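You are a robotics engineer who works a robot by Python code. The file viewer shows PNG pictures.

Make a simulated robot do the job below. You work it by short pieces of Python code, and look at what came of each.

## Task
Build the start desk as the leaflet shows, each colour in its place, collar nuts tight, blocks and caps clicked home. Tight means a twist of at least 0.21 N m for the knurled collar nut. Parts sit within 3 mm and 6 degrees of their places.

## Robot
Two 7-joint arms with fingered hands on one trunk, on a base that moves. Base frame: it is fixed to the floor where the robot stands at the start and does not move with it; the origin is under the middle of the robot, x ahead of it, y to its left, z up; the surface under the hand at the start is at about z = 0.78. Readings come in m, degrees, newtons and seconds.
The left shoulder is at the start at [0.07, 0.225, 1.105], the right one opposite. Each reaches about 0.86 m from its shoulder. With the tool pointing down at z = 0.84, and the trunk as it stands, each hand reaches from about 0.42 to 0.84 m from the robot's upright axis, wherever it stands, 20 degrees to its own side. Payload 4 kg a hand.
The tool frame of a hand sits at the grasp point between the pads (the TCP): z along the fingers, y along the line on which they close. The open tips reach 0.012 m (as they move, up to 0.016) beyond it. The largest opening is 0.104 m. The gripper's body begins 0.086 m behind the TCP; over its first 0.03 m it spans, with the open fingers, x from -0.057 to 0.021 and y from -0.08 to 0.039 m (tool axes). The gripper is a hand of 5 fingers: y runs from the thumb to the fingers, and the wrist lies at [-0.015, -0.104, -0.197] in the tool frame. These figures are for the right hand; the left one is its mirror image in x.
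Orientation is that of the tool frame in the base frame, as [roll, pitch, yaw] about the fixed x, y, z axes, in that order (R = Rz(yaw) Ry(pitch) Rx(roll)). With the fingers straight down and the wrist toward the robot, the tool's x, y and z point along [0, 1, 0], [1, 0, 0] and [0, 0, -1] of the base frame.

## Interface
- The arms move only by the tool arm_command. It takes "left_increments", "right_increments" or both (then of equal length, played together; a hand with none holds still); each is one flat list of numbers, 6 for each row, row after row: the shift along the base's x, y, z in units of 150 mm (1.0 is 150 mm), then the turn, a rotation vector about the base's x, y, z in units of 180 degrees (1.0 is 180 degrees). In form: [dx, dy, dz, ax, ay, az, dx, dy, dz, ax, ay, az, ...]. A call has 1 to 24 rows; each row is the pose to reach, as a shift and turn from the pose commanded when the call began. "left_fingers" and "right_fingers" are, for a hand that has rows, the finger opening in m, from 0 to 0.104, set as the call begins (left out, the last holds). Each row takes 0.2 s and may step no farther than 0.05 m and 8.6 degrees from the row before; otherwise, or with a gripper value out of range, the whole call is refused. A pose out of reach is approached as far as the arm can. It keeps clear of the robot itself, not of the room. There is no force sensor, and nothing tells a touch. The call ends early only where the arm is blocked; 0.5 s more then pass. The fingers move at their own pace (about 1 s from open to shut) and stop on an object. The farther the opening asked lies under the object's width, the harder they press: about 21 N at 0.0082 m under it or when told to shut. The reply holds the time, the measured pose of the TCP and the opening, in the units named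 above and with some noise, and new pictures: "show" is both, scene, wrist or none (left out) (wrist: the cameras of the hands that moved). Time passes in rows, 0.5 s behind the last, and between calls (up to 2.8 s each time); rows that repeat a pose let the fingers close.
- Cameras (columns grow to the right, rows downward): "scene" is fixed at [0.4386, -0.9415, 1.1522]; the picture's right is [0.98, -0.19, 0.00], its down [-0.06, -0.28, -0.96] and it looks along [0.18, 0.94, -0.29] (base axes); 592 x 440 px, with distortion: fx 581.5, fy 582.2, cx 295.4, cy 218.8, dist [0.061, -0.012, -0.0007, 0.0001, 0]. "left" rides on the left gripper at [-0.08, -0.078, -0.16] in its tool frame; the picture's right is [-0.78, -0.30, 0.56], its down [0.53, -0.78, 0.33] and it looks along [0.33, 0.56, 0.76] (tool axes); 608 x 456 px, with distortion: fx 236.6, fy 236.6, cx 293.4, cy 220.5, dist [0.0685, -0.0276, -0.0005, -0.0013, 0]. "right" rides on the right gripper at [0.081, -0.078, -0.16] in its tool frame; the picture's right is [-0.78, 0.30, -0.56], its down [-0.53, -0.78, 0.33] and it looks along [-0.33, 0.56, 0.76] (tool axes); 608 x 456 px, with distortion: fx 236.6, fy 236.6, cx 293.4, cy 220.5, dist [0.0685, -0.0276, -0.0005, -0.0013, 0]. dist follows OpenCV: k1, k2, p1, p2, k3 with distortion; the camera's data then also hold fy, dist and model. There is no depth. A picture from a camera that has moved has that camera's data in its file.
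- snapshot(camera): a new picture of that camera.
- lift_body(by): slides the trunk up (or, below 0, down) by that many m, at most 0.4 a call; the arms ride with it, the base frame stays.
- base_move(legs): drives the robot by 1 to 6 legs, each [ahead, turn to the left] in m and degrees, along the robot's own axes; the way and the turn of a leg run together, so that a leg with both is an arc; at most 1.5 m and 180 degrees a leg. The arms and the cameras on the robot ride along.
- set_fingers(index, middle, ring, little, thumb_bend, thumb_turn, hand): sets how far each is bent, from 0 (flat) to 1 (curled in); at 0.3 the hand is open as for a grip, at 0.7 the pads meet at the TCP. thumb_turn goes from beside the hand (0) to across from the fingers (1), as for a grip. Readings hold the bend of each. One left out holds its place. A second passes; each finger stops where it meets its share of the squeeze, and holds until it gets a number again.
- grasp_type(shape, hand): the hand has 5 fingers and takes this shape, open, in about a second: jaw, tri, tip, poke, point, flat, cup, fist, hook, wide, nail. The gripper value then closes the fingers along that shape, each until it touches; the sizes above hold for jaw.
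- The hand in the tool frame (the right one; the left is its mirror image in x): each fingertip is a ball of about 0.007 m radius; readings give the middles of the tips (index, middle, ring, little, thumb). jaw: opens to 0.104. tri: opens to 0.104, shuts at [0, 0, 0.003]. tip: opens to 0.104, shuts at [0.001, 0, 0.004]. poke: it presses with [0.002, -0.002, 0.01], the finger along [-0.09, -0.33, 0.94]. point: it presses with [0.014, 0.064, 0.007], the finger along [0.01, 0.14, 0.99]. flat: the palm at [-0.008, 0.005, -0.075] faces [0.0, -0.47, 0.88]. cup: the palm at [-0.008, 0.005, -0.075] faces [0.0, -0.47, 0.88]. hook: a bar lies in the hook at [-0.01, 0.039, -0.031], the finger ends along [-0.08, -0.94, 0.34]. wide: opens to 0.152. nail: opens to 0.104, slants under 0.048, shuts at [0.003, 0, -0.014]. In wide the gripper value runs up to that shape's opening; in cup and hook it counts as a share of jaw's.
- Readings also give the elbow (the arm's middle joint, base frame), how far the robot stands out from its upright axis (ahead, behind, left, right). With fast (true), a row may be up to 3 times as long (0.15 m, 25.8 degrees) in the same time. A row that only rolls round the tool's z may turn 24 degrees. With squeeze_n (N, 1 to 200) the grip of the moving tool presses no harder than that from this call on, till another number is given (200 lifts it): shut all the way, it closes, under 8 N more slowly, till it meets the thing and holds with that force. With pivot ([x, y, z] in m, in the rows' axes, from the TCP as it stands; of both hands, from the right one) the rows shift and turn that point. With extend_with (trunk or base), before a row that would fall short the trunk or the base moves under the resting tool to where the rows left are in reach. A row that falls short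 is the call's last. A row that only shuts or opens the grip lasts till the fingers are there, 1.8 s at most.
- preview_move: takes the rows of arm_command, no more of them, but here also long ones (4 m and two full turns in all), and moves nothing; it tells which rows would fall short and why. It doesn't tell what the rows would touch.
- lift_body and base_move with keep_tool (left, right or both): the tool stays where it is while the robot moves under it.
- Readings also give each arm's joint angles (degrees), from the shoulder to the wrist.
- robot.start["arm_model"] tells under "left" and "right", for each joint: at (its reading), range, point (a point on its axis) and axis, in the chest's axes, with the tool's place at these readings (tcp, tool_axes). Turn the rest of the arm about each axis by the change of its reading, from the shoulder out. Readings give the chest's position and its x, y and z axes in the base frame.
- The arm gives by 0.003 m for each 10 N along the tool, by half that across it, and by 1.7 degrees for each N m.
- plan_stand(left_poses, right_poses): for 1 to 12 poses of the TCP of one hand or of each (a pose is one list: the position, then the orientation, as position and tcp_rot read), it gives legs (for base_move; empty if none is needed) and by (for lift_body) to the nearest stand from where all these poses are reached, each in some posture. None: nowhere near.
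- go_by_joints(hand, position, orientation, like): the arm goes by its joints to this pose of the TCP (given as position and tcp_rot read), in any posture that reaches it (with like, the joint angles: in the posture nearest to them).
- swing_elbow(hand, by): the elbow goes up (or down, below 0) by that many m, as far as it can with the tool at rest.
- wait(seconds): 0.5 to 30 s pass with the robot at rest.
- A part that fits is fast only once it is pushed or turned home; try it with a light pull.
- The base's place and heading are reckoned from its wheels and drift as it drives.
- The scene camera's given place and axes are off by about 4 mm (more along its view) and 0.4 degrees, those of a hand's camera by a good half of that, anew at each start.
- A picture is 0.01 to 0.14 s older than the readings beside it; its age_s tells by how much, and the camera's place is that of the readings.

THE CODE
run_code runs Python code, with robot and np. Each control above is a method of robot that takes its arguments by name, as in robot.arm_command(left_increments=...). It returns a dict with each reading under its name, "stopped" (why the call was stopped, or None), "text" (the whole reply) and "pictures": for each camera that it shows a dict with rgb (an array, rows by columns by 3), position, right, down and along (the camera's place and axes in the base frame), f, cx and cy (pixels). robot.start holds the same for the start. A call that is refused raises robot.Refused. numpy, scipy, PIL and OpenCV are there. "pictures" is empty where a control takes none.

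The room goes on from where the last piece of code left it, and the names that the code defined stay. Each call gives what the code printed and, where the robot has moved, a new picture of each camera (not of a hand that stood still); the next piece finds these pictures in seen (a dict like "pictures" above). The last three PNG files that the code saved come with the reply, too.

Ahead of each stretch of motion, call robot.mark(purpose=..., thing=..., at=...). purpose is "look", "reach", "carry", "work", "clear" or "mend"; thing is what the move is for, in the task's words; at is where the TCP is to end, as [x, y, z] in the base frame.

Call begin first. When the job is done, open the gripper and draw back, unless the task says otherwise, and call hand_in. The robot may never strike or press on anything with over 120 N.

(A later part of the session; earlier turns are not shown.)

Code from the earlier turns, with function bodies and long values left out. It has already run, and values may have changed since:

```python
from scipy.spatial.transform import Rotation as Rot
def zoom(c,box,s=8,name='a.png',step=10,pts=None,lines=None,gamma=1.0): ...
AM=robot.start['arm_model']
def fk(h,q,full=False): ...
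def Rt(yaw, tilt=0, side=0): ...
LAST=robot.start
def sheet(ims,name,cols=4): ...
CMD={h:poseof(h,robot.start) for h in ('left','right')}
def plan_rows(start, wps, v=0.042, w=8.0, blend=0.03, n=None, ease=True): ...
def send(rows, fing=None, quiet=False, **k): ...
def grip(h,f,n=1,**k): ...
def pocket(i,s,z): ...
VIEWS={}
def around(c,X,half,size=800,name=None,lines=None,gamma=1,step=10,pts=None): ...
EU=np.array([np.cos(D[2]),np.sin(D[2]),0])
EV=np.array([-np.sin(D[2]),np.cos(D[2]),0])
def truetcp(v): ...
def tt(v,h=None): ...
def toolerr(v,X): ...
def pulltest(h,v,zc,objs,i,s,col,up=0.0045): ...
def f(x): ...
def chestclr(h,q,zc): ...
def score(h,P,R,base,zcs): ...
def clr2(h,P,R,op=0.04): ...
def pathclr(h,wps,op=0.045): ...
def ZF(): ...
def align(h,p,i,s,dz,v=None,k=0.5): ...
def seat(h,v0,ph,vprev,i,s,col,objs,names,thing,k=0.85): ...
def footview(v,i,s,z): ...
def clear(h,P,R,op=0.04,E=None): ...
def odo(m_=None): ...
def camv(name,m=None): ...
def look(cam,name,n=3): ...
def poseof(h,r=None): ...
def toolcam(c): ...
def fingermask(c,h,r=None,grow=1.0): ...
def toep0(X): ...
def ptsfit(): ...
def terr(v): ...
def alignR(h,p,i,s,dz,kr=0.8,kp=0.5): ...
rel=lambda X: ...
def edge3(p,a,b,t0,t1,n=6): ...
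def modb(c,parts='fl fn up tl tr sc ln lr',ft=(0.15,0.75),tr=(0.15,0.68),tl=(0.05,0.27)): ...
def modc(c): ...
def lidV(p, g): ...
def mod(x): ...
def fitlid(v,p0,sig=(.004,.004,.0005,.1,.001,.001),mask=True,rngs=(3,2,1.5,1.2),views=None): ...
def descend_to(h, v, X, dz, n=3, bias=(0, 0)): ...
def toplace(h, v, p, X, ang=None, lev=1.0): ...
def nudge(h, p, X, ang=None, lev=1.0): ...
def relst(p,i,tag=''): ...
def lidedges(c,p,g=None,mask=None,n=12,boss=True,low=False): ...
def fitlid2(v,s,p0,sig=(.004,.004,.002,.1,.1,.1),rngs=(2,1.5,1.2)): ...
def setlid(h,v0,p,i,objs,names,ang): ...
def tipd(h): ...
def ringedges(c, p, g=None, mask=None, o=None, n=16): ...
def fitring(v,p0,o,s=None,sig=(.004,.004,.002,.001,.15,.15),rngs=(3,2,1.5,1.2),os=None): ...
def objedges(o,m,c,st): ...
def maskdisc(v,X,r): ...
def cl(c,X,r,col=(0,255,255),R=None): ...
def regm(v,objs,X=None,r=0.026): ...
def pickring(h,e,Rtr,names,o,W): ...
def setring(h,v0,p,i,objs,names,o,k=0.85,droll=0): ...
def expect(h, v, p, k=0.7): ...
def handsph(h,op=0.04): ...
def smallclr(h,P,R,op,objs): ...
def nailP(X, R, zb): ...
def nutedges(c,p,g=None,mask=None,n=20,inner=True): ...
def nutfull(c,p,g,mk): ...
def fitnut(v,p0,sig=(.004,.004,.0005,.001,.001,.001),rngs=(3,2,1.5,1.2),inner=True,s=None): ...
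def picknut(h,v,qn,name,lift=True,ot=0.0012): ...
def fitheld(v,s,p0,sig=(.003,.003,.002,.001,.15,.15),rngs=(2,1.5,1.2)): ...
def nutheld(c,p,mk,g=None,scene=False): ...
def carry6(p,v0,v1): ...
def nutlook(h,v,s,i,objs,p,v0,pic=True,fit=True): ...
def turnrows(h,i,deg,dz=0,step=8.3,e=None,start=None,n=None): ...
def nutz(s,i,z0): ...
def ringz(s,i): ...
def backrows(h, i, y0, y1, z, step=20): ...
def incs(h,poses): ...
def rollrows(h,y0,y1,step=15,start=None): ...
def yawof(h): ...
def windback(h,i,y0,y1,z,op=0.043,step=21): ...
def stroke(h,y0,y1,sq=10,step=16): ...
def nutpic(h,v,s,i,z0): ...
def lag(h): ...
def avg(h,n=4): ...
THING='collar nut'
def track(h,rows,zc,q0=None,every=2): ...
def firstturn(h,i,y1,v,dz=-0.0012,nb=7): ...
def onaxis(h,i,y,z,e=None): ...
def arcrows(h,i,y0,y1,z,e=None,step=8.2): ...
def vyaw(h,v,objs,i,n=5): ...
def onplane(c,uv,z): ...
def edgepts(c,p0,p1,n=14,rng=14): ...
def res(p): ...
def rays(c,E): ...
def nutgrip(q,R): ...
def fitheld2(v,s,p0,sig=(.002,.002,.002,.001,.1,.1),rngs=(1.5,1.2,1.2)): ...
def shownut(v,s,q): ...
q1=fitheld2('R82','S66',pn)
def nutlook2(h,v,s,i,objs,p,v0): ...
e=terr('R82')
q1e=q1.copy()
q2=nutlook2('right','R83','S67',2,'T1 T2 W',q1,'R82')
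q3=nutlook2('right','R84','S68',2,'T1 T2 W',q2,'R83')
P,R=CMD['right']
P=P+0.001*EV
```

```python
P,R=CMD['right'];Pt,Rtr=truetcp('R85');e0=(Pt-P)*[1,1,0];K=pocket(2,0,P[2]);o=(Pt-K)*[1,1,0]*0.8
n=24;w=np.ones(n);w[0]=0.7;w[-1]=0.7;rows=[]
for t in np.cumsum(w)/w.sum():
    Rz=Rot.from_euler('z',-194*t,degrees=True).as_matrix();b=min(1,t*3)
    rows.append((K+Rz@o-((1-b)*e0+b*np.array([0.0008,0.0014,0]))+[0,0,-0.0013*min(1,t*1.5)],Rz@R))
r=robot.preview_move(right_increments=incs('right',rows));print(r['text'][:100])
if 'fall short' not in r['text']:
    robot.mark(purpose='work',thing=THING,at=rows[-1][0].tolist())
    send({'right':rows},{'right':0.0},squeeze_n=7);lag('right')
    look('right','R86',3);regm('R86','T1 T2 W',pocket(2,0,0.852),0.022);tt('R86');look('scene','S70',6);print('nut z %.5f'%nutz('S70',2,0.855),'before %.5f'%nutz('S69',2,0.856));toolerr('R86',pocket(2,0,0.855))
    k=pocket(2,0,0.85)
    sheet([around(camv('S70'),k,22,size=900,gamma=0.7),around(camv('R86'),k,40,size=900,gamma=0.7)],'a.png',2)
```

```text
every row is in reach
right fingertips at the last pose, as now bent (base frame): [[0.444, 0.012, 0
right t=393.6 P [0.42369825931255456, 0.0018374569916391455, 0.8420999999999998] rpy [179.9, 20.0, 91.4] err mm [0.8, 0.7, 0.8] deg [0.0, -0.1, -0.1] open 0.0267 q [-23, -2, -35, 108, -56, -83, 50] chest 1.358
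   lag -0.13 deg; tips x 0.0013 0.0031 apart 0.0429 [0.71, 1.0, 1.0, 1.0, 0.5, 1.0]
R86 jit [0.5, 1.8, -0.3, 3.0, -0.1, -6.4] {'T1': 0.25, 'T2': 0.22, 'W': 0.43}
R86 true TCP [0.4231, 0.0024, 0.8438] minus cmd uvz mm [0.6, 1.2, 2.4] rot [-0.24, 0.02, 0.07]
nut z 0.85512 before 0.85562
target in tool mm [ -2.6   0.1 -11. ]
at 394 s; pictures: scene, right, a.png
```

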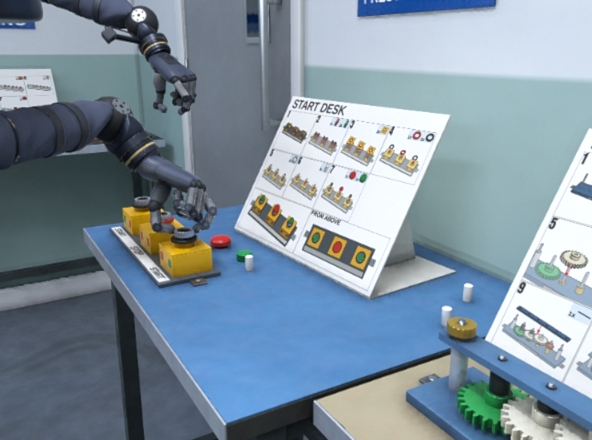

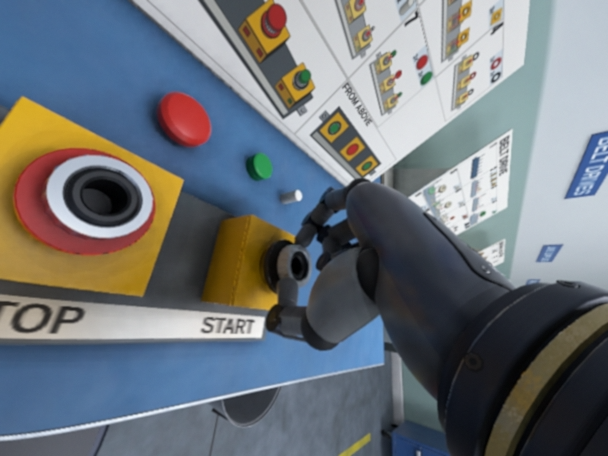

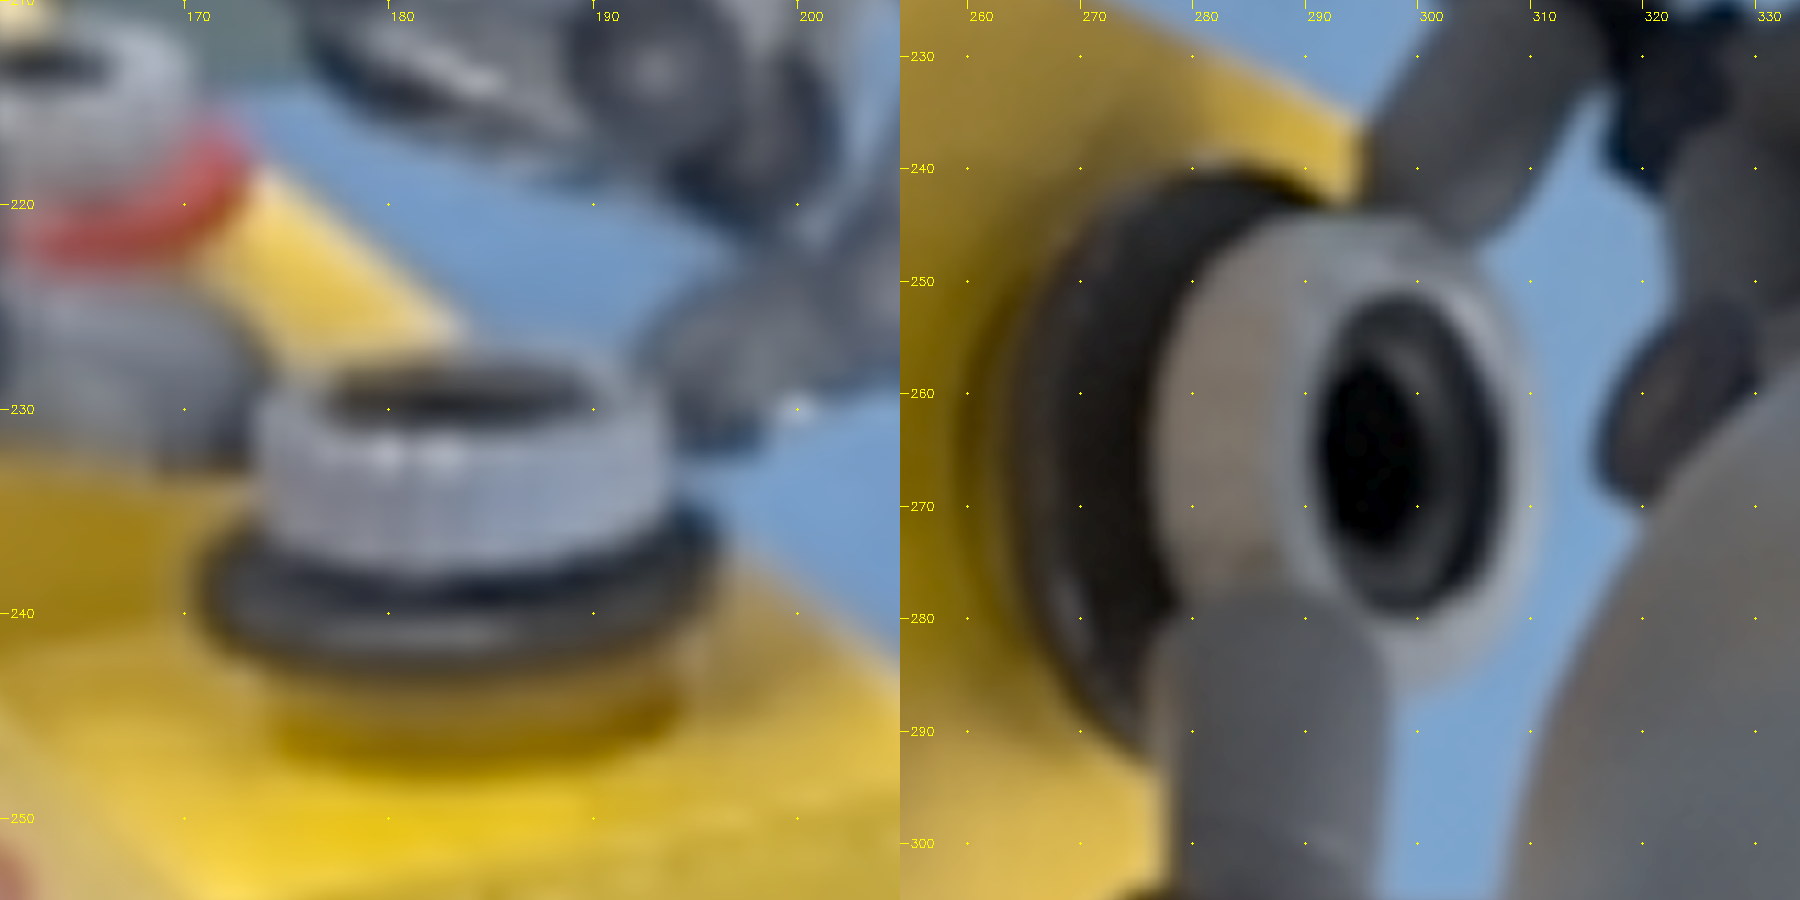

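```python
A=pocket(2,0,0.8362)-np.array([0.0008,0.0016,0]);P,R=CMD['right']
rows=[(P,R)]*2+plan_rows((P,R),[(A,Rt(112))],n=4,ease=False)+rollrows('right',112,340,21,start=(A,None))
r=robot.preview_move(right_increments=incs('right',rows));print(r['text'][:100])
if 'fall short' not in r['text']:
    robot.mark(purpose='work',thing=THING,at=A.tolist())
    send({'right':rows},{'right':0.043})
    r=robot.preview_move(right_increments=incs('right',rollrows('right',340,86,16)));print(r['text'][:100])
    if 'fall short' not in r['text']:
        stroke('right',340,86);lag('right')
        look('scene','S71',6);print('nut z %.5f'%nutz('S71',2,0.854))
        nutpic('right','R87','S71',2,0.854)
```

```text
every row is in reach
right fingertips at the last pose, as now bent (base frame): [[0.419, -0.014, 
right t=398.5 P [0.4235002450993411, 0.0020394232545779068, 0.8363999999999999] rpy [-180.0, -0.2, -19.0] err mm [1.1, -0.1, 0.2] deg [-0.1, -0.2, 0.4] open 0.0427 q [55, 18, -109, 92, 75, -96, -144] chest 1.359
every row is in reach
right fingertips at the last pose, as now bent (base frame): [[0.453, 0.005, 0
right t=400.0 P [0.42300026950415076, 0.0020443633167345166, 0.8361999999999999] rpy [-180.0, -0.3, -19.1] err mm [0.6, -0.1, -0.0] deg [-0.1, -0.3, 0.3] open 0.027 q [55, 18, -109, 92, 75, -96, -143] chest 1.359
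tips [ 0.0025  0.0205 -0.014 ] [ 0.0017 -0.0234 -0.0151] apart 0.0439
right t=403.9 P [0.42472488683858084, 0.004527445081353514, 0.8365999999999999] rpy [-179.9, -0.3, 86.8] err mm [2.4, 2.4, 0.4] deg [0.3, 0.1, 0.2] open 0.0243 q [-24, 12, -38, 116, -40, -75, 69] chest 1.359
tips [ 0.0016  0.0191 -0.0123] [ 0.0022 -0.0222 -0.0151] apart 0.0413
   lag 0.23 deg; tips x 0.0016 0.0022 apart 0.0413 [0.71, 1.0, 1.0, 1.0, 0.5, 1.0]
nut z 0.85404
nut z 0.85403
at 404 s; pictures: scene, right, a.png
```

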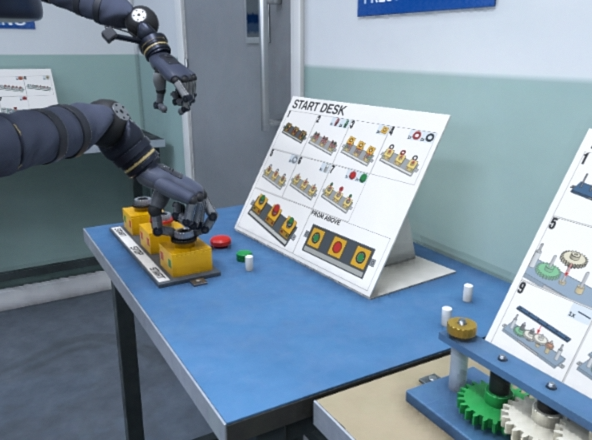

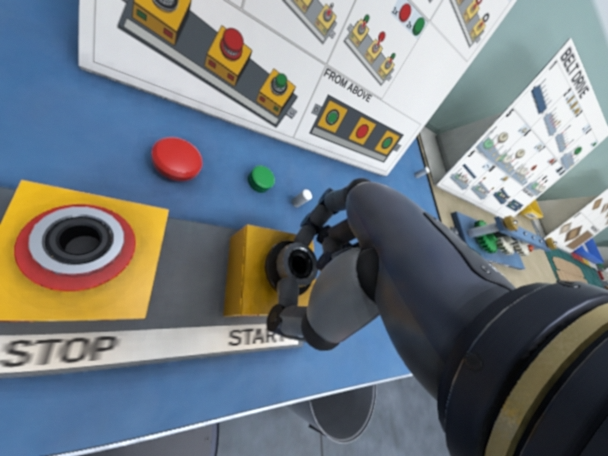

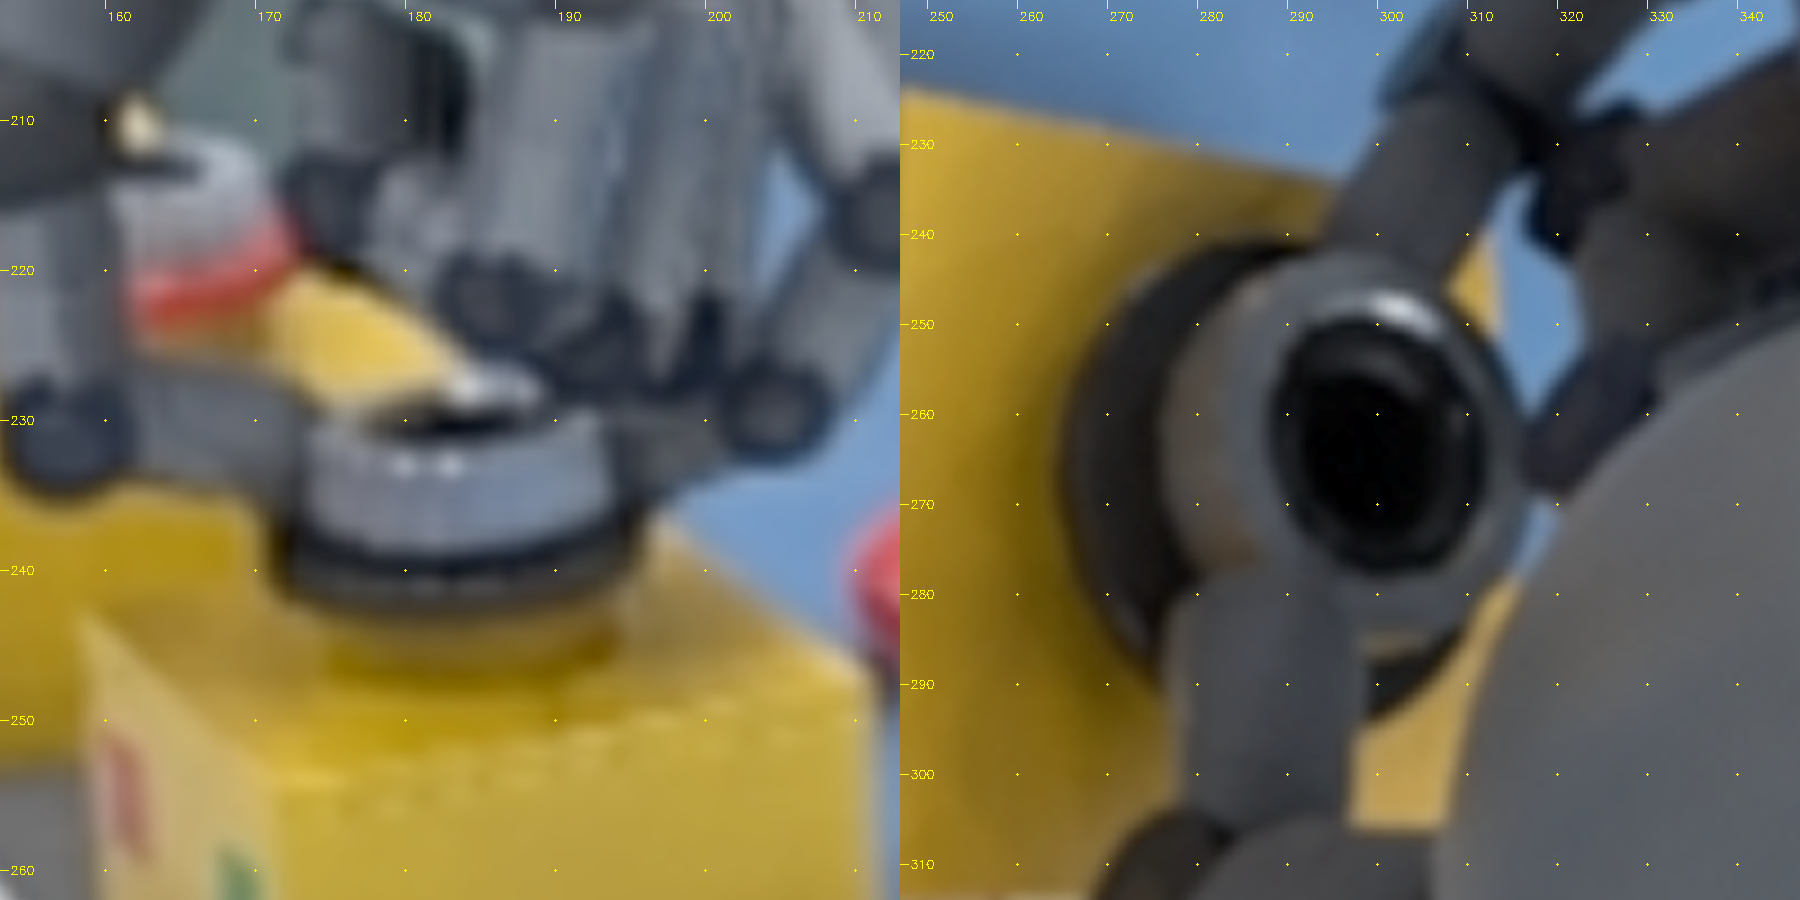

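```python
windback('right',2,86,346,0.8358)
stroke('right',346,82);lag('right')
look('scene','S72',6);print('nut z %.5f'%nutz('S72',2,0.853))
windback('right',2,82,346,0.8354)
stroke('right',346,82);lag('right')
nutpic('right','R88','S73',2,0.852)
```

```text
right t=408.2 P [0.42270226017189927, 0.0022473175921046, 0.8370999999999998] rpy [-179.9, 0.0, -13.4] err mm [0.1, -0.1, 1.3] deg [0.1, -0.0, 0.0] open 0.0426 q [62, 14, -118, 93, 79, -90, -145] chest 1.357
right t=409.7 P [0.42279929125364335, 0.0019463442225591016, 0.8368999999999999] rpy [-179.9, 0.0, -13.4] err mm [0.2, -0.4, 1.1] deg [0.1, -0.0, 0.0] open 0.0264 q [62, 14, -118, 93, 79, -90, -145] chest 1.357
tips [ 0.0016  0.0194 -0.0139] [ 0.0024 -0.022  -0.0144] apart 0.0414
right t=413.7 P [0.42340222600516564, 0.002240401505085347, 0.8355999999999999] rpy [180.0, -0.4, 82.8] err mm [0.8, -0.1, -0.2] deg [0.4, -0.1, 0.2] open 0.0255 q [-21, 13, -40, 115, -40, -79, 75] chest 1.358
tips [ 0.0016  0.0194 -0.0139] [ 0.0024 -0.0209 -0.0152] apart 0.0403
   lag 0.23 deg; tips x 0.0016 0.0024 apart 0.0403 [0.71, 1.0, 1.0, 1.0, 0.5, 1.0]
nut z 0.85329
right t=418.1 P [0.42239634674019716, 0.0016503109151702134, 0.8344999999999999] rpy [-180.0, 0.1, -13.0] err mm [-0.2, -0.7, -0.9] deg [0.0, 0.1, 0.4] open 0.0429 q [64, 12, -122, 93, 82, -87, -145] chest 1.358
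right t=419.8 P [0.4223993107774911, 0.001950296272284389, 0.8347999999999999] rpy [-180.0, 0.0, -13.2] err mm [-0.2, -0.4, -0.6] deg [0.0, -0.0, 0.2] open 0.027 q [64, 13, -122, 93, 82, -87, -144] chest 1.358
tips [ 0.0018  0.0194 -0.0142] [ 0.0022 -0.0227 -0.0147] apart 0.0421
right t=424.0 P [0.42438933303393905, 0.0009305848332773639, 0.8360999999999998] rpy [-179.6, -0.3, 82.8] err mm [1.8, -1.4, 0.7] deg [0.4, 0.4, 0.2] open 0.0256 q [-19, 16, -44, 115, -38, -82, 78] chest 1.359
tips [ 0.0041  0.02   -0.014 ] [ 0.0009 -0.0222 -0.0145] apart 0.0422
   lag 0.23 deg; tips x 0.0041 0.0009 apart 0.0422 [0.71, 1.0, 1.0, 1.0, 0.5, 1.0]
nut z 0.85260
at 424 s; pictures: scene, right, a.png
```

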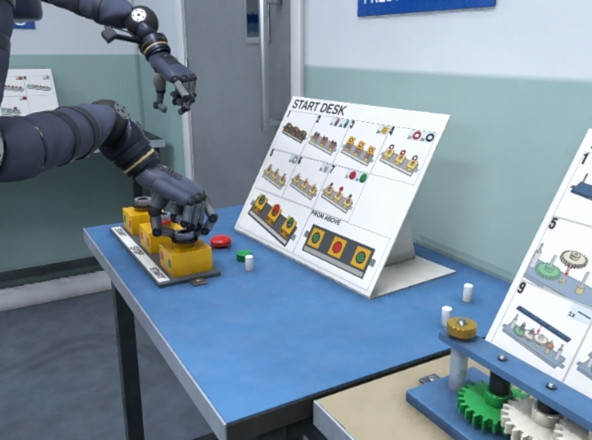

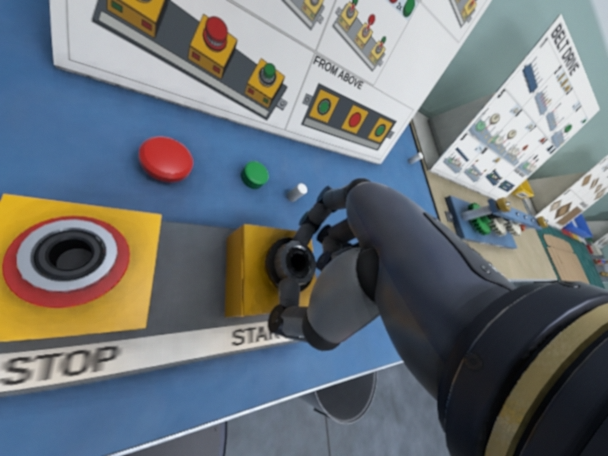

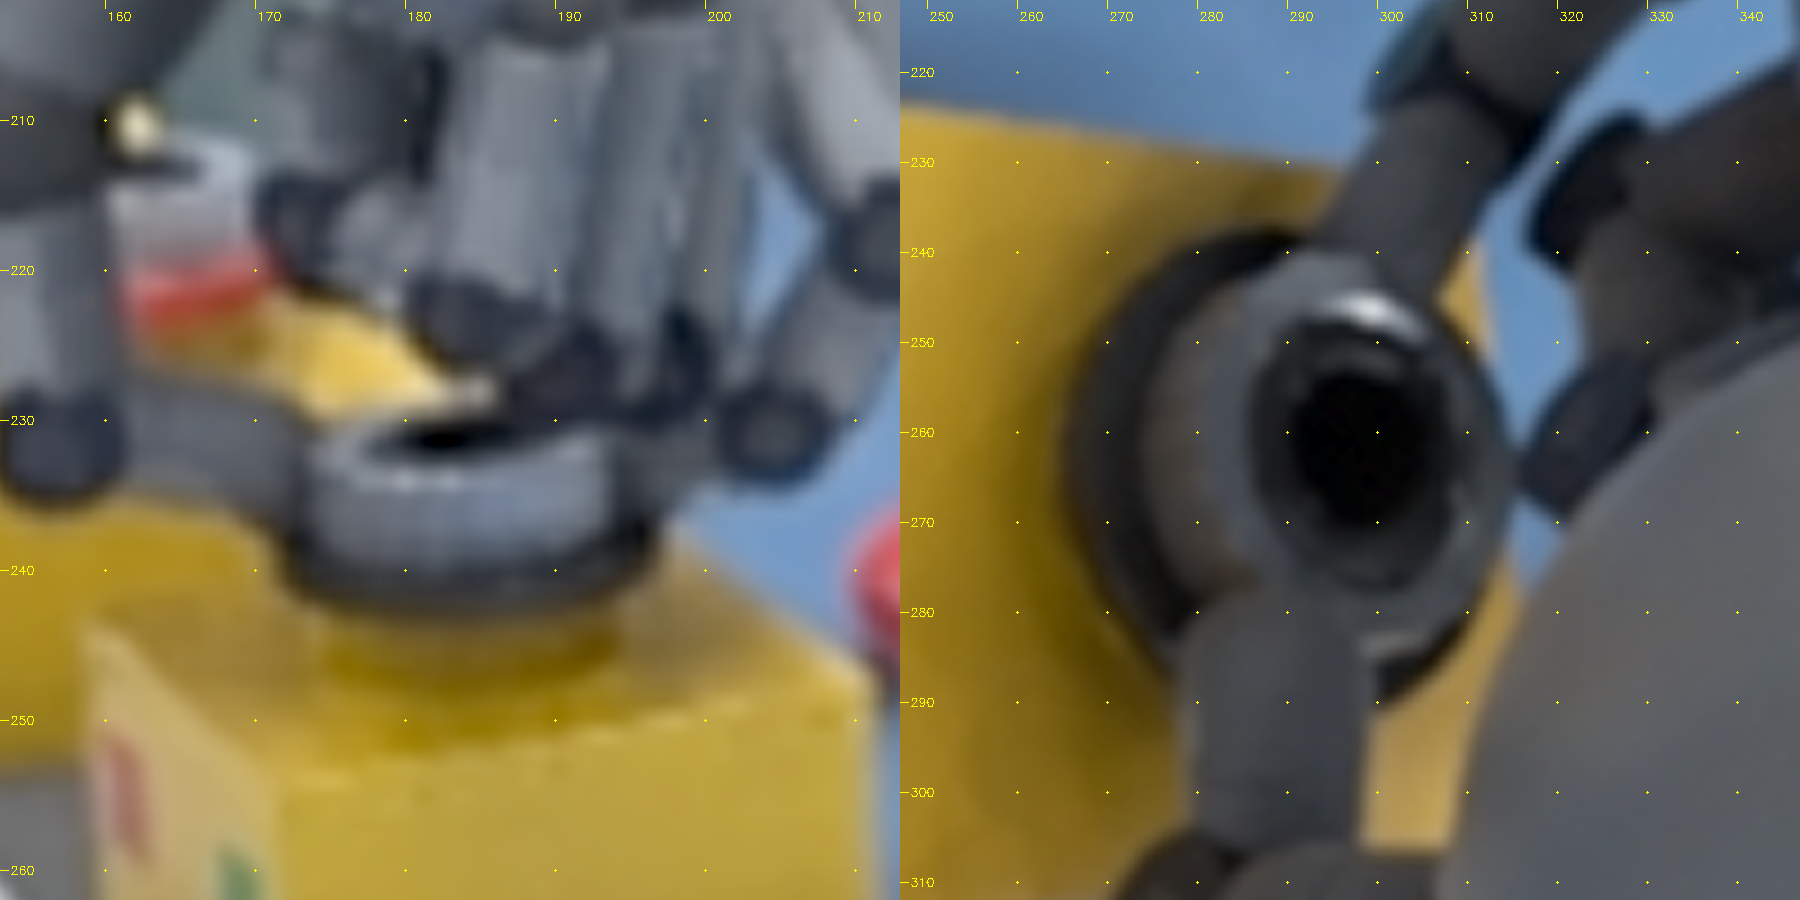

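```python
A=pocket(2,0,0.8348)-np.array([0.0006,0.0006,0])
robot.mark(purpose='work',thing=THING,at=A.tolist())
send({'right':[(A,Rt(82))]+rollrows('right',82,346,21,start=(A,None))},{'right':0.043})
look('right','R89',3);regm('R89','T1 T2 W',pocket(2,0,0.852),0.022);tt('R89');e,_=toolerr('R89',pocket(2,0,0.852))
A2=A+Rt(346)@[e[0]-0.0002,0,0]*(abs(e[0])>0.0012)
send({'right':[(A2,Rt(346))]},{'right':0.0},squeeze_n=200)
if tipd('right')>0.047: grip('right',0.0)
lag('right')
rows=plan_rows(CMD['right'],[(A,Rt(322))],n=3,ease=False) if np.linalg.norm(A2-A)>1e-5 else []
rows+=rollrows('right',322 if rows else 346,178,14,start=(A,None))
send({'right':rows});lag('right');y=178
yv=vyaw('right','R90','T1 T2 W',2);e,_=toolerr('R90',pocket(2,0,0.851));print('vision lag %.2f'%yv)
sheet([zoom(camv(s),(255,222,335,302),800/80,None,gamma=0.7)[:800,:800] for s in ['R89','R90']],'a.png',2)
```

```text
right t=427.7 P [0.4205013795406306, 0.0021690587465556226, 0.8356999999999999] rpy [-179.7, 0.0, -13.3] err mm [-2.1, -1.0, 0.9] deg [0.3, -0.1, 0.1] open 0.0433 q [64, 13, -122, 93, 82, -87, -144] chest 1.361
R89 jit [1.3, 0.1, 2.0, 2.6, 3.1, -1.6] {'T1': 0.21, 'T2': 0.14, 'W': 0.16}
R89 true TCP [0.4202, 0.0033, 0.8377] minus cmd uvz mm [-2.2, 0.9, 2.9] rot [0.1, 0.12, 0.14]
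target in tool mm [  2.7  -1.2 -14.3]
right t=428.3 P [0.42380418250618057, 0.002436439693436176, 0.8363999999999999] rpy [-179.7, -0.2, -13.4] err mm [-1.2, -0.1, 1.6] deg [0.2, -0.3, 0.0] open 0.0363 q [64, 13, -122, 92, 82, -87, -145] chest 1.361
tips [ 0.0018  0.0229 -0.014 ] [ 0.0025 -0.0249 -0.0149] apart 0.0478
right t=429.1 P [0.42350518516149765, 0.002539398849768201, 0.8365999999999999] rpy [-179.7, -0.2, -13.5] err mm [-1.5, -0.0, 1.8] deg [0.2, -0.3, -0.1] open 0.0282 q [64, 13, -122, 93, 82, -87, -145] chest 1.360
   lag -0.07 deg; tips x 0.0029 0.0009 apart 0.0428 [0.71, 0.96, 0.98, 0.99, 0.5, 1.0]
right t=432.6 P [0.42162602616083233, 0.004658068585762552, 0.8363999999999999] rpy [-180.0, -0.1, 178.8] err mm [-0.9, 1.5, 1.6] deg [0.0, 0.1, 0.2] open 0.0266 q [23, 53, -80, 115, 30, -32, 6] chest 1.359
   lag 0.23 deg; tips x 0.0031 -0.0044 apart 0.0420 [0.71, 1.0, 1.0, 1.0, 0.5, 1.0]
R90 jit [0.9, -0.6, 0.2, 0.1, 3.0, 1.4] {'T1': 0.15, 'T2': 0.16, 'W': 0.13}
target in tool mm [ -1.7  -0.5 -14.5]
vision lag 0.16
at 433 s; pictures: scene, right, a.png
```

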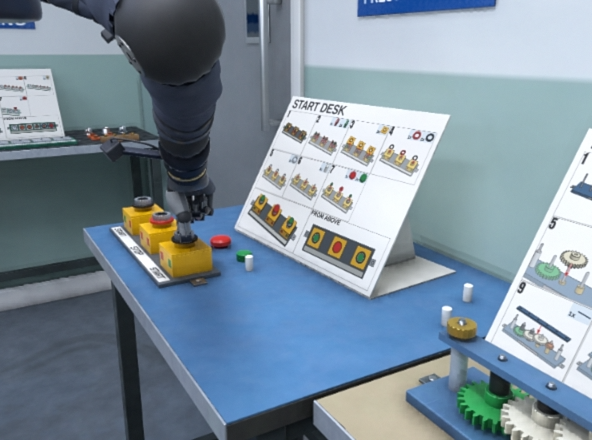

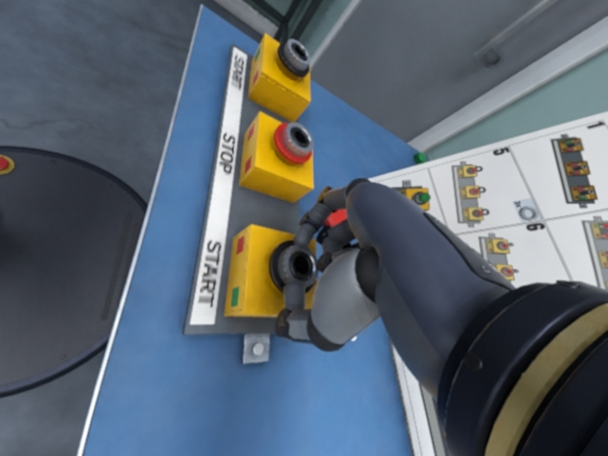

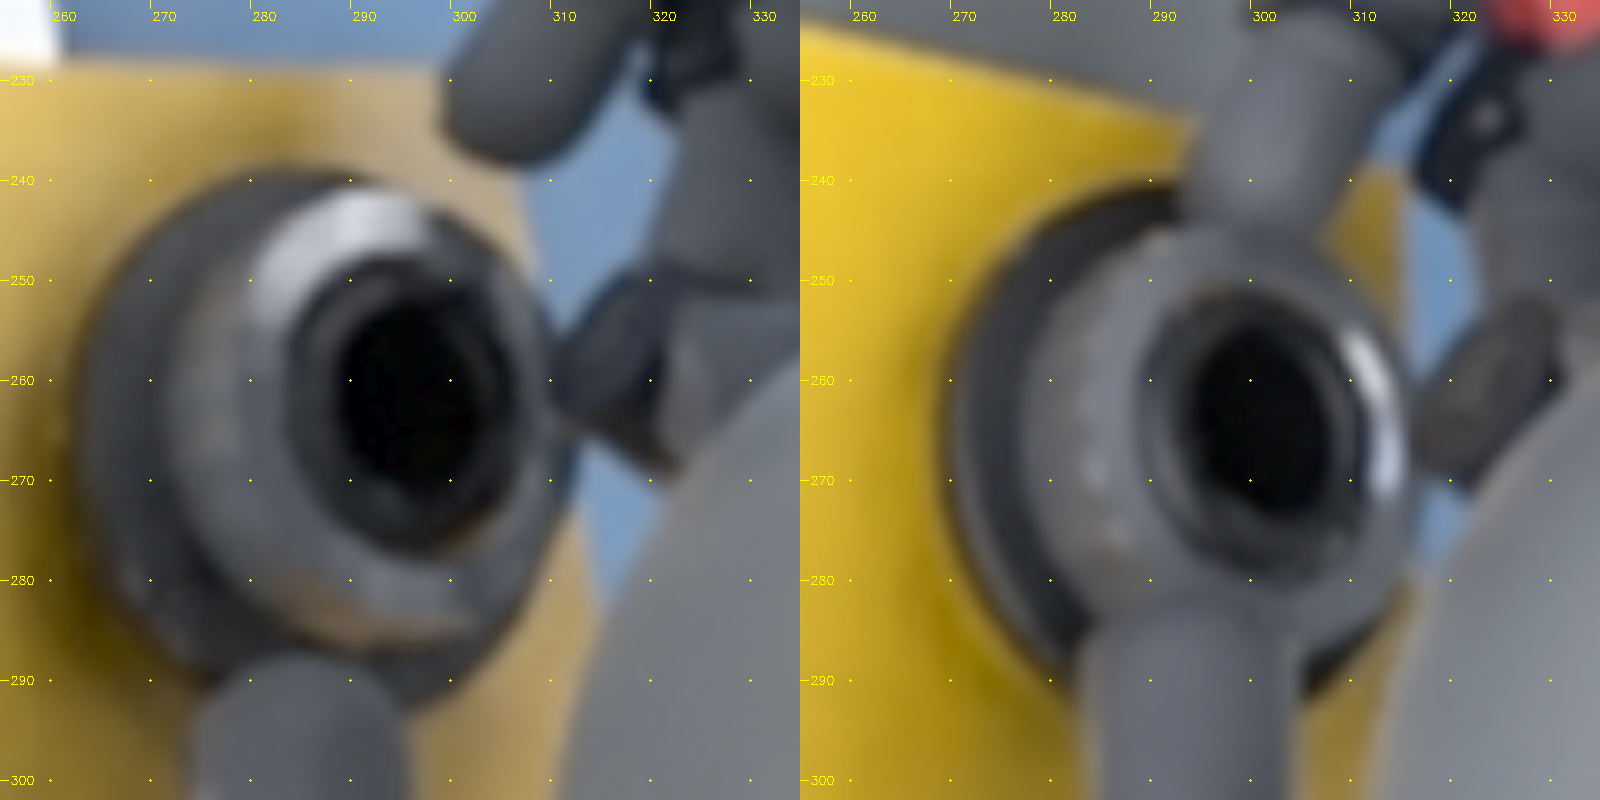

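```python
vs=['R90']
for j in range(3):
    send({'right':[(A,Rt(y-6)),(A,Rt(y-12))]},quiet=True);y-=12
    l=lag('right');v='R91'+'abc'[j];yv=vyaw('right',v,'T1 T2 W',2);e,_=toolerr(v,pocket(2,0,0.851));vs.append(v);print(y,'vision lag %.2f'%yv,LAST['right_joint angles'])
    if abs(e[0])>0.0045 or yv>0.75: break
sheet([zoom(camv(s),(255,222,335,302),600/80,None,gamma=0.7)[:600,:600] for s in vs],'a.png',2)
```

```text
lag 0.43 deg; tips x 0.0031 -0.0007 apart 0.0420 [0.71, 1.0, 1.0, 1.0, 0.5, 1.0]
R91a jit [1.0, 0.2, -0.5, 3.2, -0.1, -5.0] {'T1': 0.14, 'T2': 0.1, 'W': 0.14}
target in tool mm [ -3.1   0.1 -13.9]
166 vision lag 0.67 [11.8, 51.5, -70.2, 116.8, 15.7, -36.2, 20.4]
   lag 0.33 deg; tips x 0.0037 0.0068 apart 0.0368 [0.72, 1.0, 1.0, 1.0, 0.5, 1.0]
R91b jit [0.4, -0.5, 0.1, 1.5, 1.0, -1.3] {'T1': 0.1, 'T2': 0.07, 'W': 0.08}
target in tool mm [ -6.2  -0.4 -14.5]
154 vision lag 0.25 [2.4, 48.0, -62.4, 118.4, 3.6, -42.4, 33.0]
at 434 s; pictures: scene, right, a.png
```

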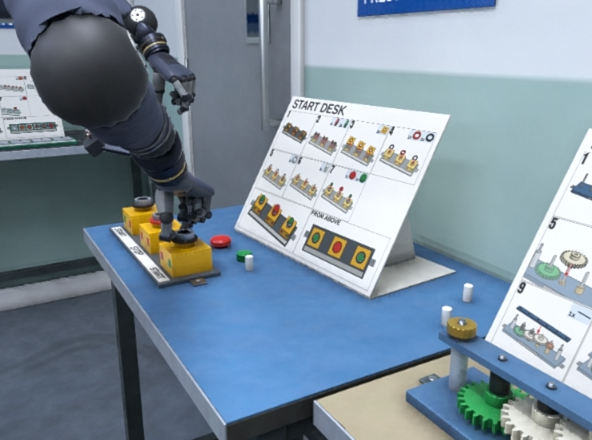

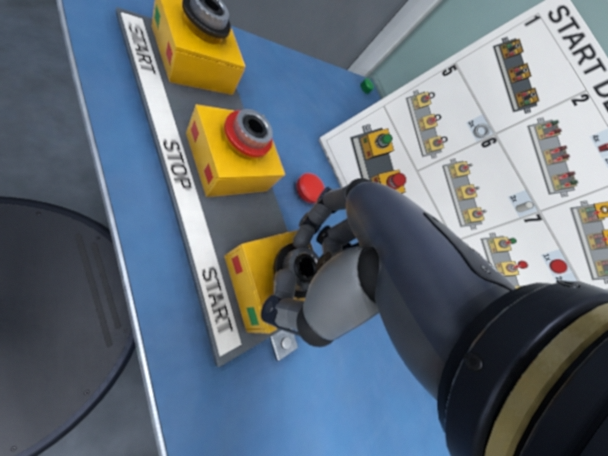

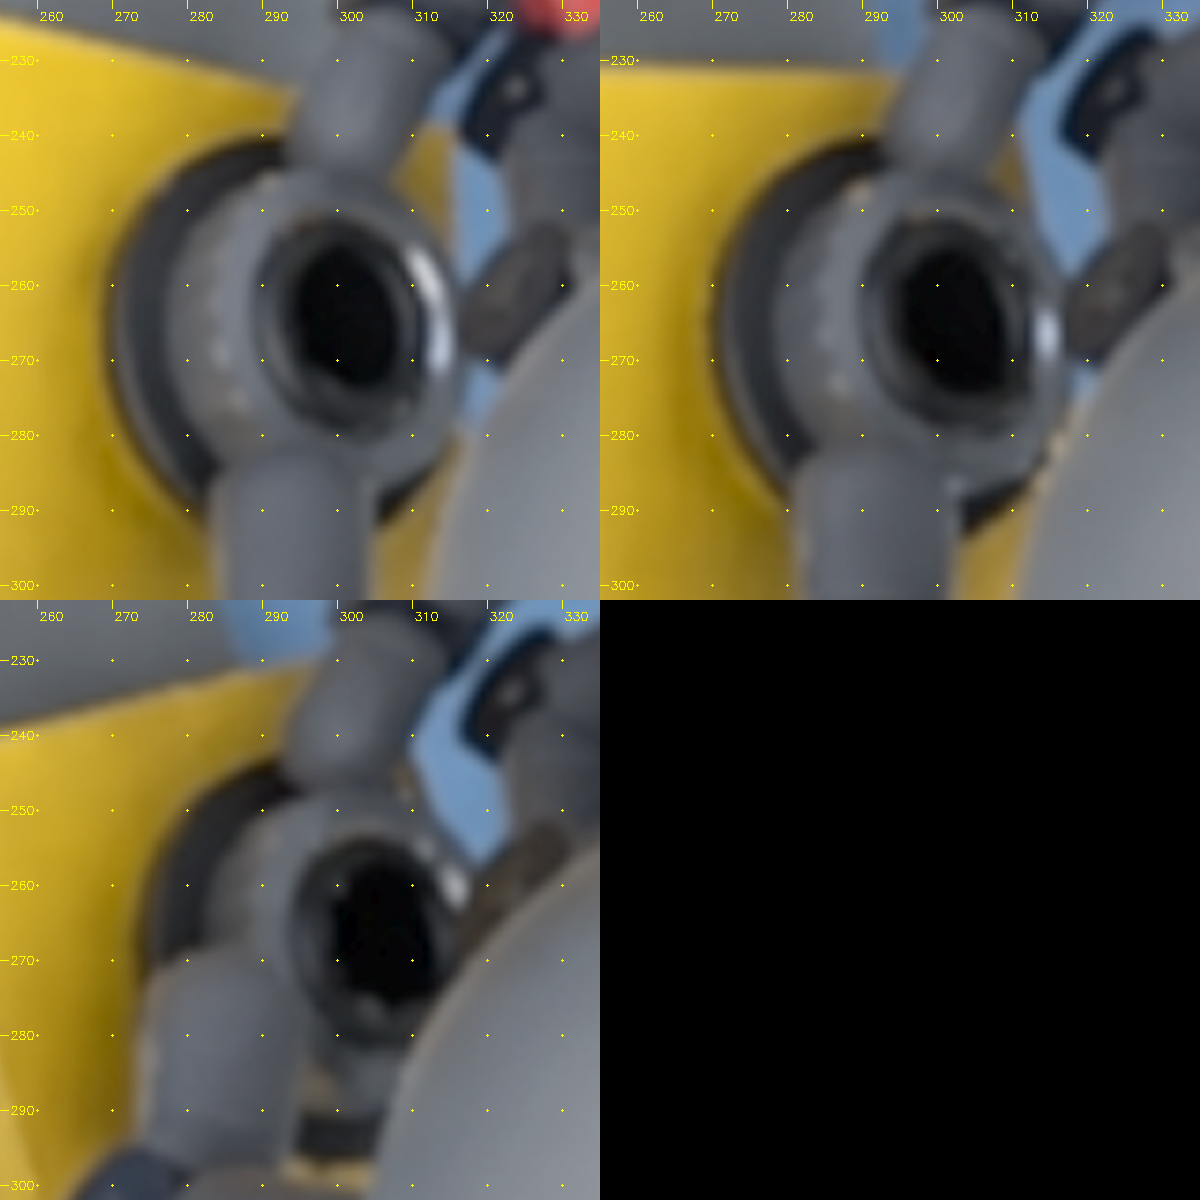

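```python
def cmpq(a,b):
    h=VIEWS[a]['cam'];ra,rb=VIEWS[a]['read'],VIEWS[b]['read']
    print(a,b,'dq',(np.array(ra[h+'_joint angles'])-rb[h+'_joint angles']).round(1),'dP',((np.array(ra[h+'_position'])-rb[h+'_position'])*1e3).round(1),'drot',(np.array(ra[h+'_tcp_rot'])-rb[h+'_tcp_rot']).round(1),'chest',((np.array(ra['chest position'])-rb['chest position'])*1e3).round(1),np.array(ra['robot x, y, heading'])-rb['robot x, y, heading'])
    Pa,Ra=fk(h,np.array(ra[h+'_joint angles']))[:2];Pb,Rb=fk(h,np.array(rb[h+'_joint angles']))[:2]
    print('    fk dP',((Pa-Pb)*1e3).round(1),'drot',np.degrees(Rot.from_matrix(Ra@Rb.T).as_rotvec()).round(2))
cmpq('L85','L86');cmpq('R73b','R74');cmpq('L81','L77');cmpq('L81','L75')
# how the yaw compliance would vary with posture if the give sat in the wrist's joints
def axes(h,q):
    P,R=fk(h,q)[:2];A_=[]
    for i in range(7):
        d=q.copy();d[i]+=0.01;A_.append(Rot.from_matrix(fk(h,d)[1]@R.T).as_rotvec()/np.radians(0.01))
    return np.array(A_),R
for v in ['L81','L84','L85','R72','R73b','R76a','R76b','R76c','R90','R91a']:
    h=VIEWS[v]['cam'];A_,R=axes(h,np.array(VIEWS[v]['read'][h+'_joint angles'],float));print(v,((A_@R[:,2])**2).round(2))
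A_,R=axes('right',np.array(AM['right']['at'],float));print('start',((A_@R[:,2])**2).round(2),np.round(AM['right']['at']))
```

```text
L85 L86 dq [-0.1  0.2  0.1  0.1  0.2  0.2  0.5] dP [-2.2  1.1  0.1] drot [0.  0.  0.6] chest [-0.5 -0.2  0. ] [0. 0. 0.]
    fk dP [-1.2  0.2 -0.1] drot [-0.04  0.03  0.69]
R73b R74 dq [-0.2  0.6  0.1  0.5  0.2  0.3 -0.1] dP [ 1.5 -3.6 -0.6] drot [-0.2  0.   0. ] chest [-0.5 -0.9  0.4] [0. 0. 0.]
    fk dP [-0.5 -3.   0.2] drot [ 0.03 -0.15  0.23]
L81 L77 dq [-1.5  1.2  2.  -0.5 -1.8 -2.1 -1. ] dP [6.5 5.5 0.7] drot [3.598e+02 4.000e-01 1.000e-01] chest [2.7 3.3 0.2] [0.0002 0.     0.    ]
    fk dP [6.  2.6 0.1] drot [ 0.34 -0.6   0.15]
L81 L75 dq [ 0.   0.5  0.7 -0.6  0.  -0.8 -0.8] dP [4.7 5.4 2.5] drot [3.595e+02 1.000e-01 4.000e-01] chest [ 1.   2.2 -0.5] [0.0002 0.     0.    ]
    fk dP [6.  2.9 1.8] drot [ 0.52 -0.13  0.35]
L81 [0.   0.87 0.12 0.59 0.17 0.04 0.64]
L84 [0.   0.81 0.16 0.64 0.13 0.17 0.64]
L85 [0.   0.82 0.16 0.64 0.13 0.14 0.64]
R72 [0.   0.02 0.89 0.   0.   0.07 0.64]
R73b [0.   0.08 0.92 0.02 0.   0.26 0.64]
R76a [0.   0.07 0.93 0.02 0.   0.25 0.64]
R76b [0.   0.08 0.92 0.04 0.   0.29 0.64]
R76c [0.   0.06 0.94 0.04 0.   0.33 0.64]
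R90 [0.   0.15 0.31 0.26 0.14 0.   0.64]
R91a [0.   0.04 0.37 0.21 0.1  0.04 0.64]
start [0.   1.   0.   0.84 0.16 0.26 0.64] [  87.   29.  -65.   97. -124.   97. -122.]
at 434 s; pictures: none, as the robot has not moved
```

```python
def jac(h,q):
    P,R=fk(h,q)[:2];J=[]
    for i in range(7):
        d=q.copy();d[i]+=0.01;P2,R2=fk(h,d)[:2];J.append(np.r_[R.T@(P2-P),R.T@Rot.from_matrix(R2@R.T).as_rotvec()]/np.radians(0.01))
    return np.array(J)
for v in ['L85','R73b','R76b','R90']:
    h=VIEWS[v]['cam'];print(v);print(jac(h,np.array(VIEWS[v]['read'][h+'_joint angles'],float)).round(3))
print(jac('right',np.array(AM['right']['at'],float)).round(3))
for v in ['R75','R76a','R76b','R76c','R90','R91a','R91b','L83','L84','L85','L86']:
    h=VIEWS[v]['cam'];r_=VIEWS[v]['read'];T=np.array(r_[h+'_fingertips']);print(v,r_[h+'_joint angles'],r_[h+'_tcp_rot'],r_[h+'_bend'],T[0],T[4])
```

```text
L85
[[-0.349 -0.298 -0.237  0.651 -0.759 -0.001]
 [-0.33   0.256  0.04  -0.323 -0.275 -0.905]
 [ 0.036 -0.355 -0.165  0.877  0.272 -0.396]
 [ 0.279  0.071 -0.115  0.181  0.575  0.797]
 [ 0.175  0.128 -0.054 -0.62   0.696 -0.362]
 [ 0.138 -0.148  0.089  0.78   0.499 -0.376]
 [-0.035  0.012 -0.009 -0.    -0.602 -0.799]]
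R73b
[[ 0.044  0.523 -0.231 -0.997  0.082 -0.003]
 [-0.445 -0.027  0.22  -0.079 -0.958 -0.275]
 [-0.342  0.291  0.044 -0.103 -0.266  0.958]
 [ 0.117  0.161 -0.38  -0.587  0.794  0.157]
 [ 0.123 -0.158  0.074  0.8    0.599 -0.042]
 [ 0.186  0.097 -0.066 -0.533  0.676 -0.509]
 [ 0.035  0.012 -0.009 -0.     0.602  0.799]]
R76b
[[ 0.111  0.512 -0.232 -0.978  0.209 -0.007]
 [-0.44   0.025  0.222 -0.198 -0.937 -0.289]
 [-0.318  0.303  0.063 -0.077 -0.279  0.957]
 [ 0.119  0.161 -0.369 -0.501  0.841  0.205]
 [ 0.106 -0.169  0.081  0.855  0.518 -0.037]
 [ 0.196  0.081 -0.058 -0.454  0.711 -0.536]
 [ 0.035  0.012 -0.009 -0.     0.602  0.799]]
R90
[[-0.477  0.212 -0.224 -0.404 -0.915 -0.002]
 [-0.269 -0.503  0.101  0.843 -0.373  0.388]
 [-0.439  0.192 -0.205 -0.537 -0.637  0.553]
 [ 0.279  0.259 -0.323 -0.823  0.249 -0.511]
 [ 0.145 -0.005 -0.009  0.053  0.928  0.368]
 [ 0.022  0.195 -0.105 -0.995  0.081 -0.061]
 [ 0.035  0.012 -0.009 -0.     0.602  0.799]]
[[ 0.     0.078 -0.528 -1.    -0.    -0.   ]
 [-0.532  0.127  0.006 -0.    -0.049  0.999]
 [ 0.046  0.043 -0.365 -0.481  0.875  0.043]
 [ 0.199 -0.22  -0.042 -0.371 -0.16  -0.915]
 [ 0.111 -0.173  0.083  0.846  0.347 -0.404]
 [-0.188 -0.096  0.065  0.524 -0.68   0.513]
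 [ 0.035  0.012 -0.009 -0.     0.602  0.799]]
R75 [-13.2, 9.0, -50.9, 108.3, -31.8, -67.1, 49.2] [179.9, 0.1, 119.4] [0.71, 0.94, 0.96, 0.97, 0.5, 1.0] [ 0.0025  0.0201 -0.0136] [ 0.0022 -0.0227 -0.015 ]
R76a [-14.9, 4.8, -49.9, 106.3, -38.3, -70.8, 56.5] [-179.9, -0.2, 109.7] [0.71, 0.99, 1.0, 1.0, 0.5, 1.0] [ 0.0029  0.0202 -0.0122] [-0.002  -0.0224 -0.0136]
R76b [-16.6, 0.6, -48.4, 104.2, -44.3, -73.6, 63.0] [-179.9, -0.3, 100.6] [0.71, 1.0, 1.0, 1.0, 0.5, 1.0] [ 0.0029  0.0202 -0.0122] [-0.0036 -0.0223 -0.0148]
R76c [-14.2, -0.8, -51.0, 101.5, -47.0, -81.3, 73.6] [179.7, -0.1, 90.4] [0.71, 1.0, 1.0, 1.0, 0.5, 1.0] [ 0.0029  0.0202 -0.0122] [-0.0019 -0.0223 -0.0142]
R90 [22.7, 53.0, -79.9, 114.6, 29.6, -31.5, 5.8] [-180.0, -0.1, 178.8] [0.71, 1.0, 1.0, 1.0, 0.5, 1.0] [ 0.0031  0.0199 -0.015 ] [-0.0044 -0.0221 -0.015 ]
R91a [11.8, 51.5, -70.2, 116.8, 15.7, -36.2, 20.4] [179.7, -0.1, 167.0] [0.71, 1.0, 1.0, 1.0, 0.5, 1.0] [ 0.0031  0.02   -0.0127] [-0.0007 -0.022  -0.0146]
R91b [2.4, 48.0, -62.4, 118.4, 3.6, -42.4, 33.0] [179.8, -0.2, 154.9] [0.72, 1.0, 1.0, 1.0, 0.5, 1.0] [ 0.0037  0.0191 -0.0136] [ 0.0068 -0.0177 -0.016 ]
L83 [62.0, 27.6, -103.0, 99.6, 90.0, -91.6, -126.6] [-179.8, 0.1, -89.4] [0.71, 1.0, 1.0, 1.0, 0.5, 1.0] [-0.0017  0.0196 -0.0133] [-0.0019 -0.0208 -0.0148]
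L84 [64.3, 23.2, -108.1, 101.1, 85.2, -95.7, -137.4] [-179.8, -0.1, -108.8] [0.71, 1.0, 1.0, 1.0, 0.5, 1.0] [-0.0033  0.0198 -0.013 ] [-0.0045 -0.0216 -0.0145]
L85 [65.0, 21.4, -110.1, 102.2, 82.6, -97.5, -141.3] [180.0, 0.2, -116.8] [0.71, 1.0, 1.0, 1.0, 0.5, 1.0] [-0.0033  0.0198 -0.013 ] [-0.0033 -0.0219 -0.0153]
L86 [65.1, 21.2, -110.2, 102.1, 82.4, -97.7, -141.8] [180.0, 0.2, -117.4] [0.63, 0.93, 0.95, 0.96, 0.41, 1.0] [-0.0026  0.028  -0.0137] [-0.0016 -0.0291 -0.0152]
at 434 s; pictures: none, as the robot has not moved
```

```python
A=pocket(2,0,0.8345)-np.array([0.0006,0.0006,0])
send({'right':[(A,Rt(154))]*2+[(A,Rt(160)),(A,Rt(165))]},{'right':0.040})
y=165;yb=vyaw('right','R92','T1 T2 W',2);e,_=toolerr('R92',pocket(2,0,0.851));tt('R92');lag('right')
A=A+Rt(y)@[e[0]-0.0010,0,0]*(abs(e[0]-0.001)>0.0007)
send({'right':[(A,Rt(y))]*3},{'right':0.0},squeeze_n=200)
if tipd('right')>0.046: grip('right',0.0)
lag('right');yv=vyaw('right','R93','T1 T2 W',2);e,_=toolerr('R93',pocket(2,0,0.851));print('vision lag %.2f'%yv);vs=['R93']
for j in range(3):
    send({'right':[(A,Rt(y-5)),(A,Rt(y-10))]},quiet=True);y-=10
    l=lag('right');v='R94'+'abc'[j];yv=vyaw('right',v,'T1 T2 W',2);e,_=toolerr(v,pocket(2,0,0.851));vs.append(v);print(y,'vision lag %.2f'%yv)
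    if abs(e[0]-0.0005)>0.0035 or yv>0.8: break
sheet([zoom(camv(s),(255,222,335,302),600/80,None,gamma=0.7)[:600,:600] for s in vs],'a.png',2)
```

```text
right t=436.5 P [0.42072310605219587, 0.004366975340530271, 0.8359999999999999] rpy [180.0, -0.1, 165.5] err mm [-1.9, 1.2, 1.5] deg [0.0, 0.1, -0.1] open 0.041 q [11, 51, -69, 117, 15, -37, 22] chest 1.359
R92 jit [0.8, 0.7, -0.5, -1.7, 2.1, 1.7] {'T1': 0.16, 'T2': 0.06, 'W': 0.08}
target in tool mm [ -0.7  -0.9 -15.2]
R92 true TCP [0.4228, 0.0048, 0.8358] minus cmd uvz mm [0.7, 1.5, 1.3] rot [0.02, -0.04, -0.2]
   lag -0.07 deg; tips x 0.0011 0.0007 apart 0.0554 [0.64, 0.93, 0.95, 0.96, 0.43, 1.0]
right t=437.5 P [0.42441897340687873, 0.003930438404419128, 0.8349999999999999] rpy [-179.9, -0.2, 165.4] err mm [0.2, 1.2, 0.5] deg [-0.0, 0.2, -0.2] open 0.0294 q [11, 51, -69, 116, 15, -37, 21] chest 1.359
tips [ 0.0023  0.0199 -0.0136] [ 0.0019 -0.0226 -0.017 ] apart 0.0425
   lag -0.17 deg; tips x 0.0023 0.0019 apart 0.0425 [0.71, 0.94, 0.96, 0.97, 0.5, 1.0]
R93 jit [0.1, 0.6, -0.2, -1.0, -0.2, 0.1] {'T1': 0.22, 'T2': 0.08, 'W': 0.08}
target in tool mm [  1.4  -0.7 -15. ]
vision lag -0.15
   lag 0.23 deg; tips x 0.0032 -0.0012 apart 0.0417 [0.71, 1.0, 1.0, 1.0, 0.5, 1.0]
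R94a jit [-0.4, 0.1, -0.3, 0.5, -1.2, 0.7] {'T1': 0.15, 'T2': 0.09, 'W': 0.07}
target in tool mm [  0.7  -0.3 -14.3]
155 vision lag 0.14
   lag 0.53 deg; tips x 0.0032 -0.0023 apart 0.0416 [0.71, 1.0, 1.0, 1.0, 0.5, 1.0]
R94b jit [-0.7, -0.2, -0.2, 3.1, -3.6, -5.6] {'T1': 0.11, 'T2': 0.14, 'W': 0.08}
target in tool mm [  0.6  -0.5 -14.1]
145 vision lag 0.91
at 439 s; pictures: scene, right, a.png
```

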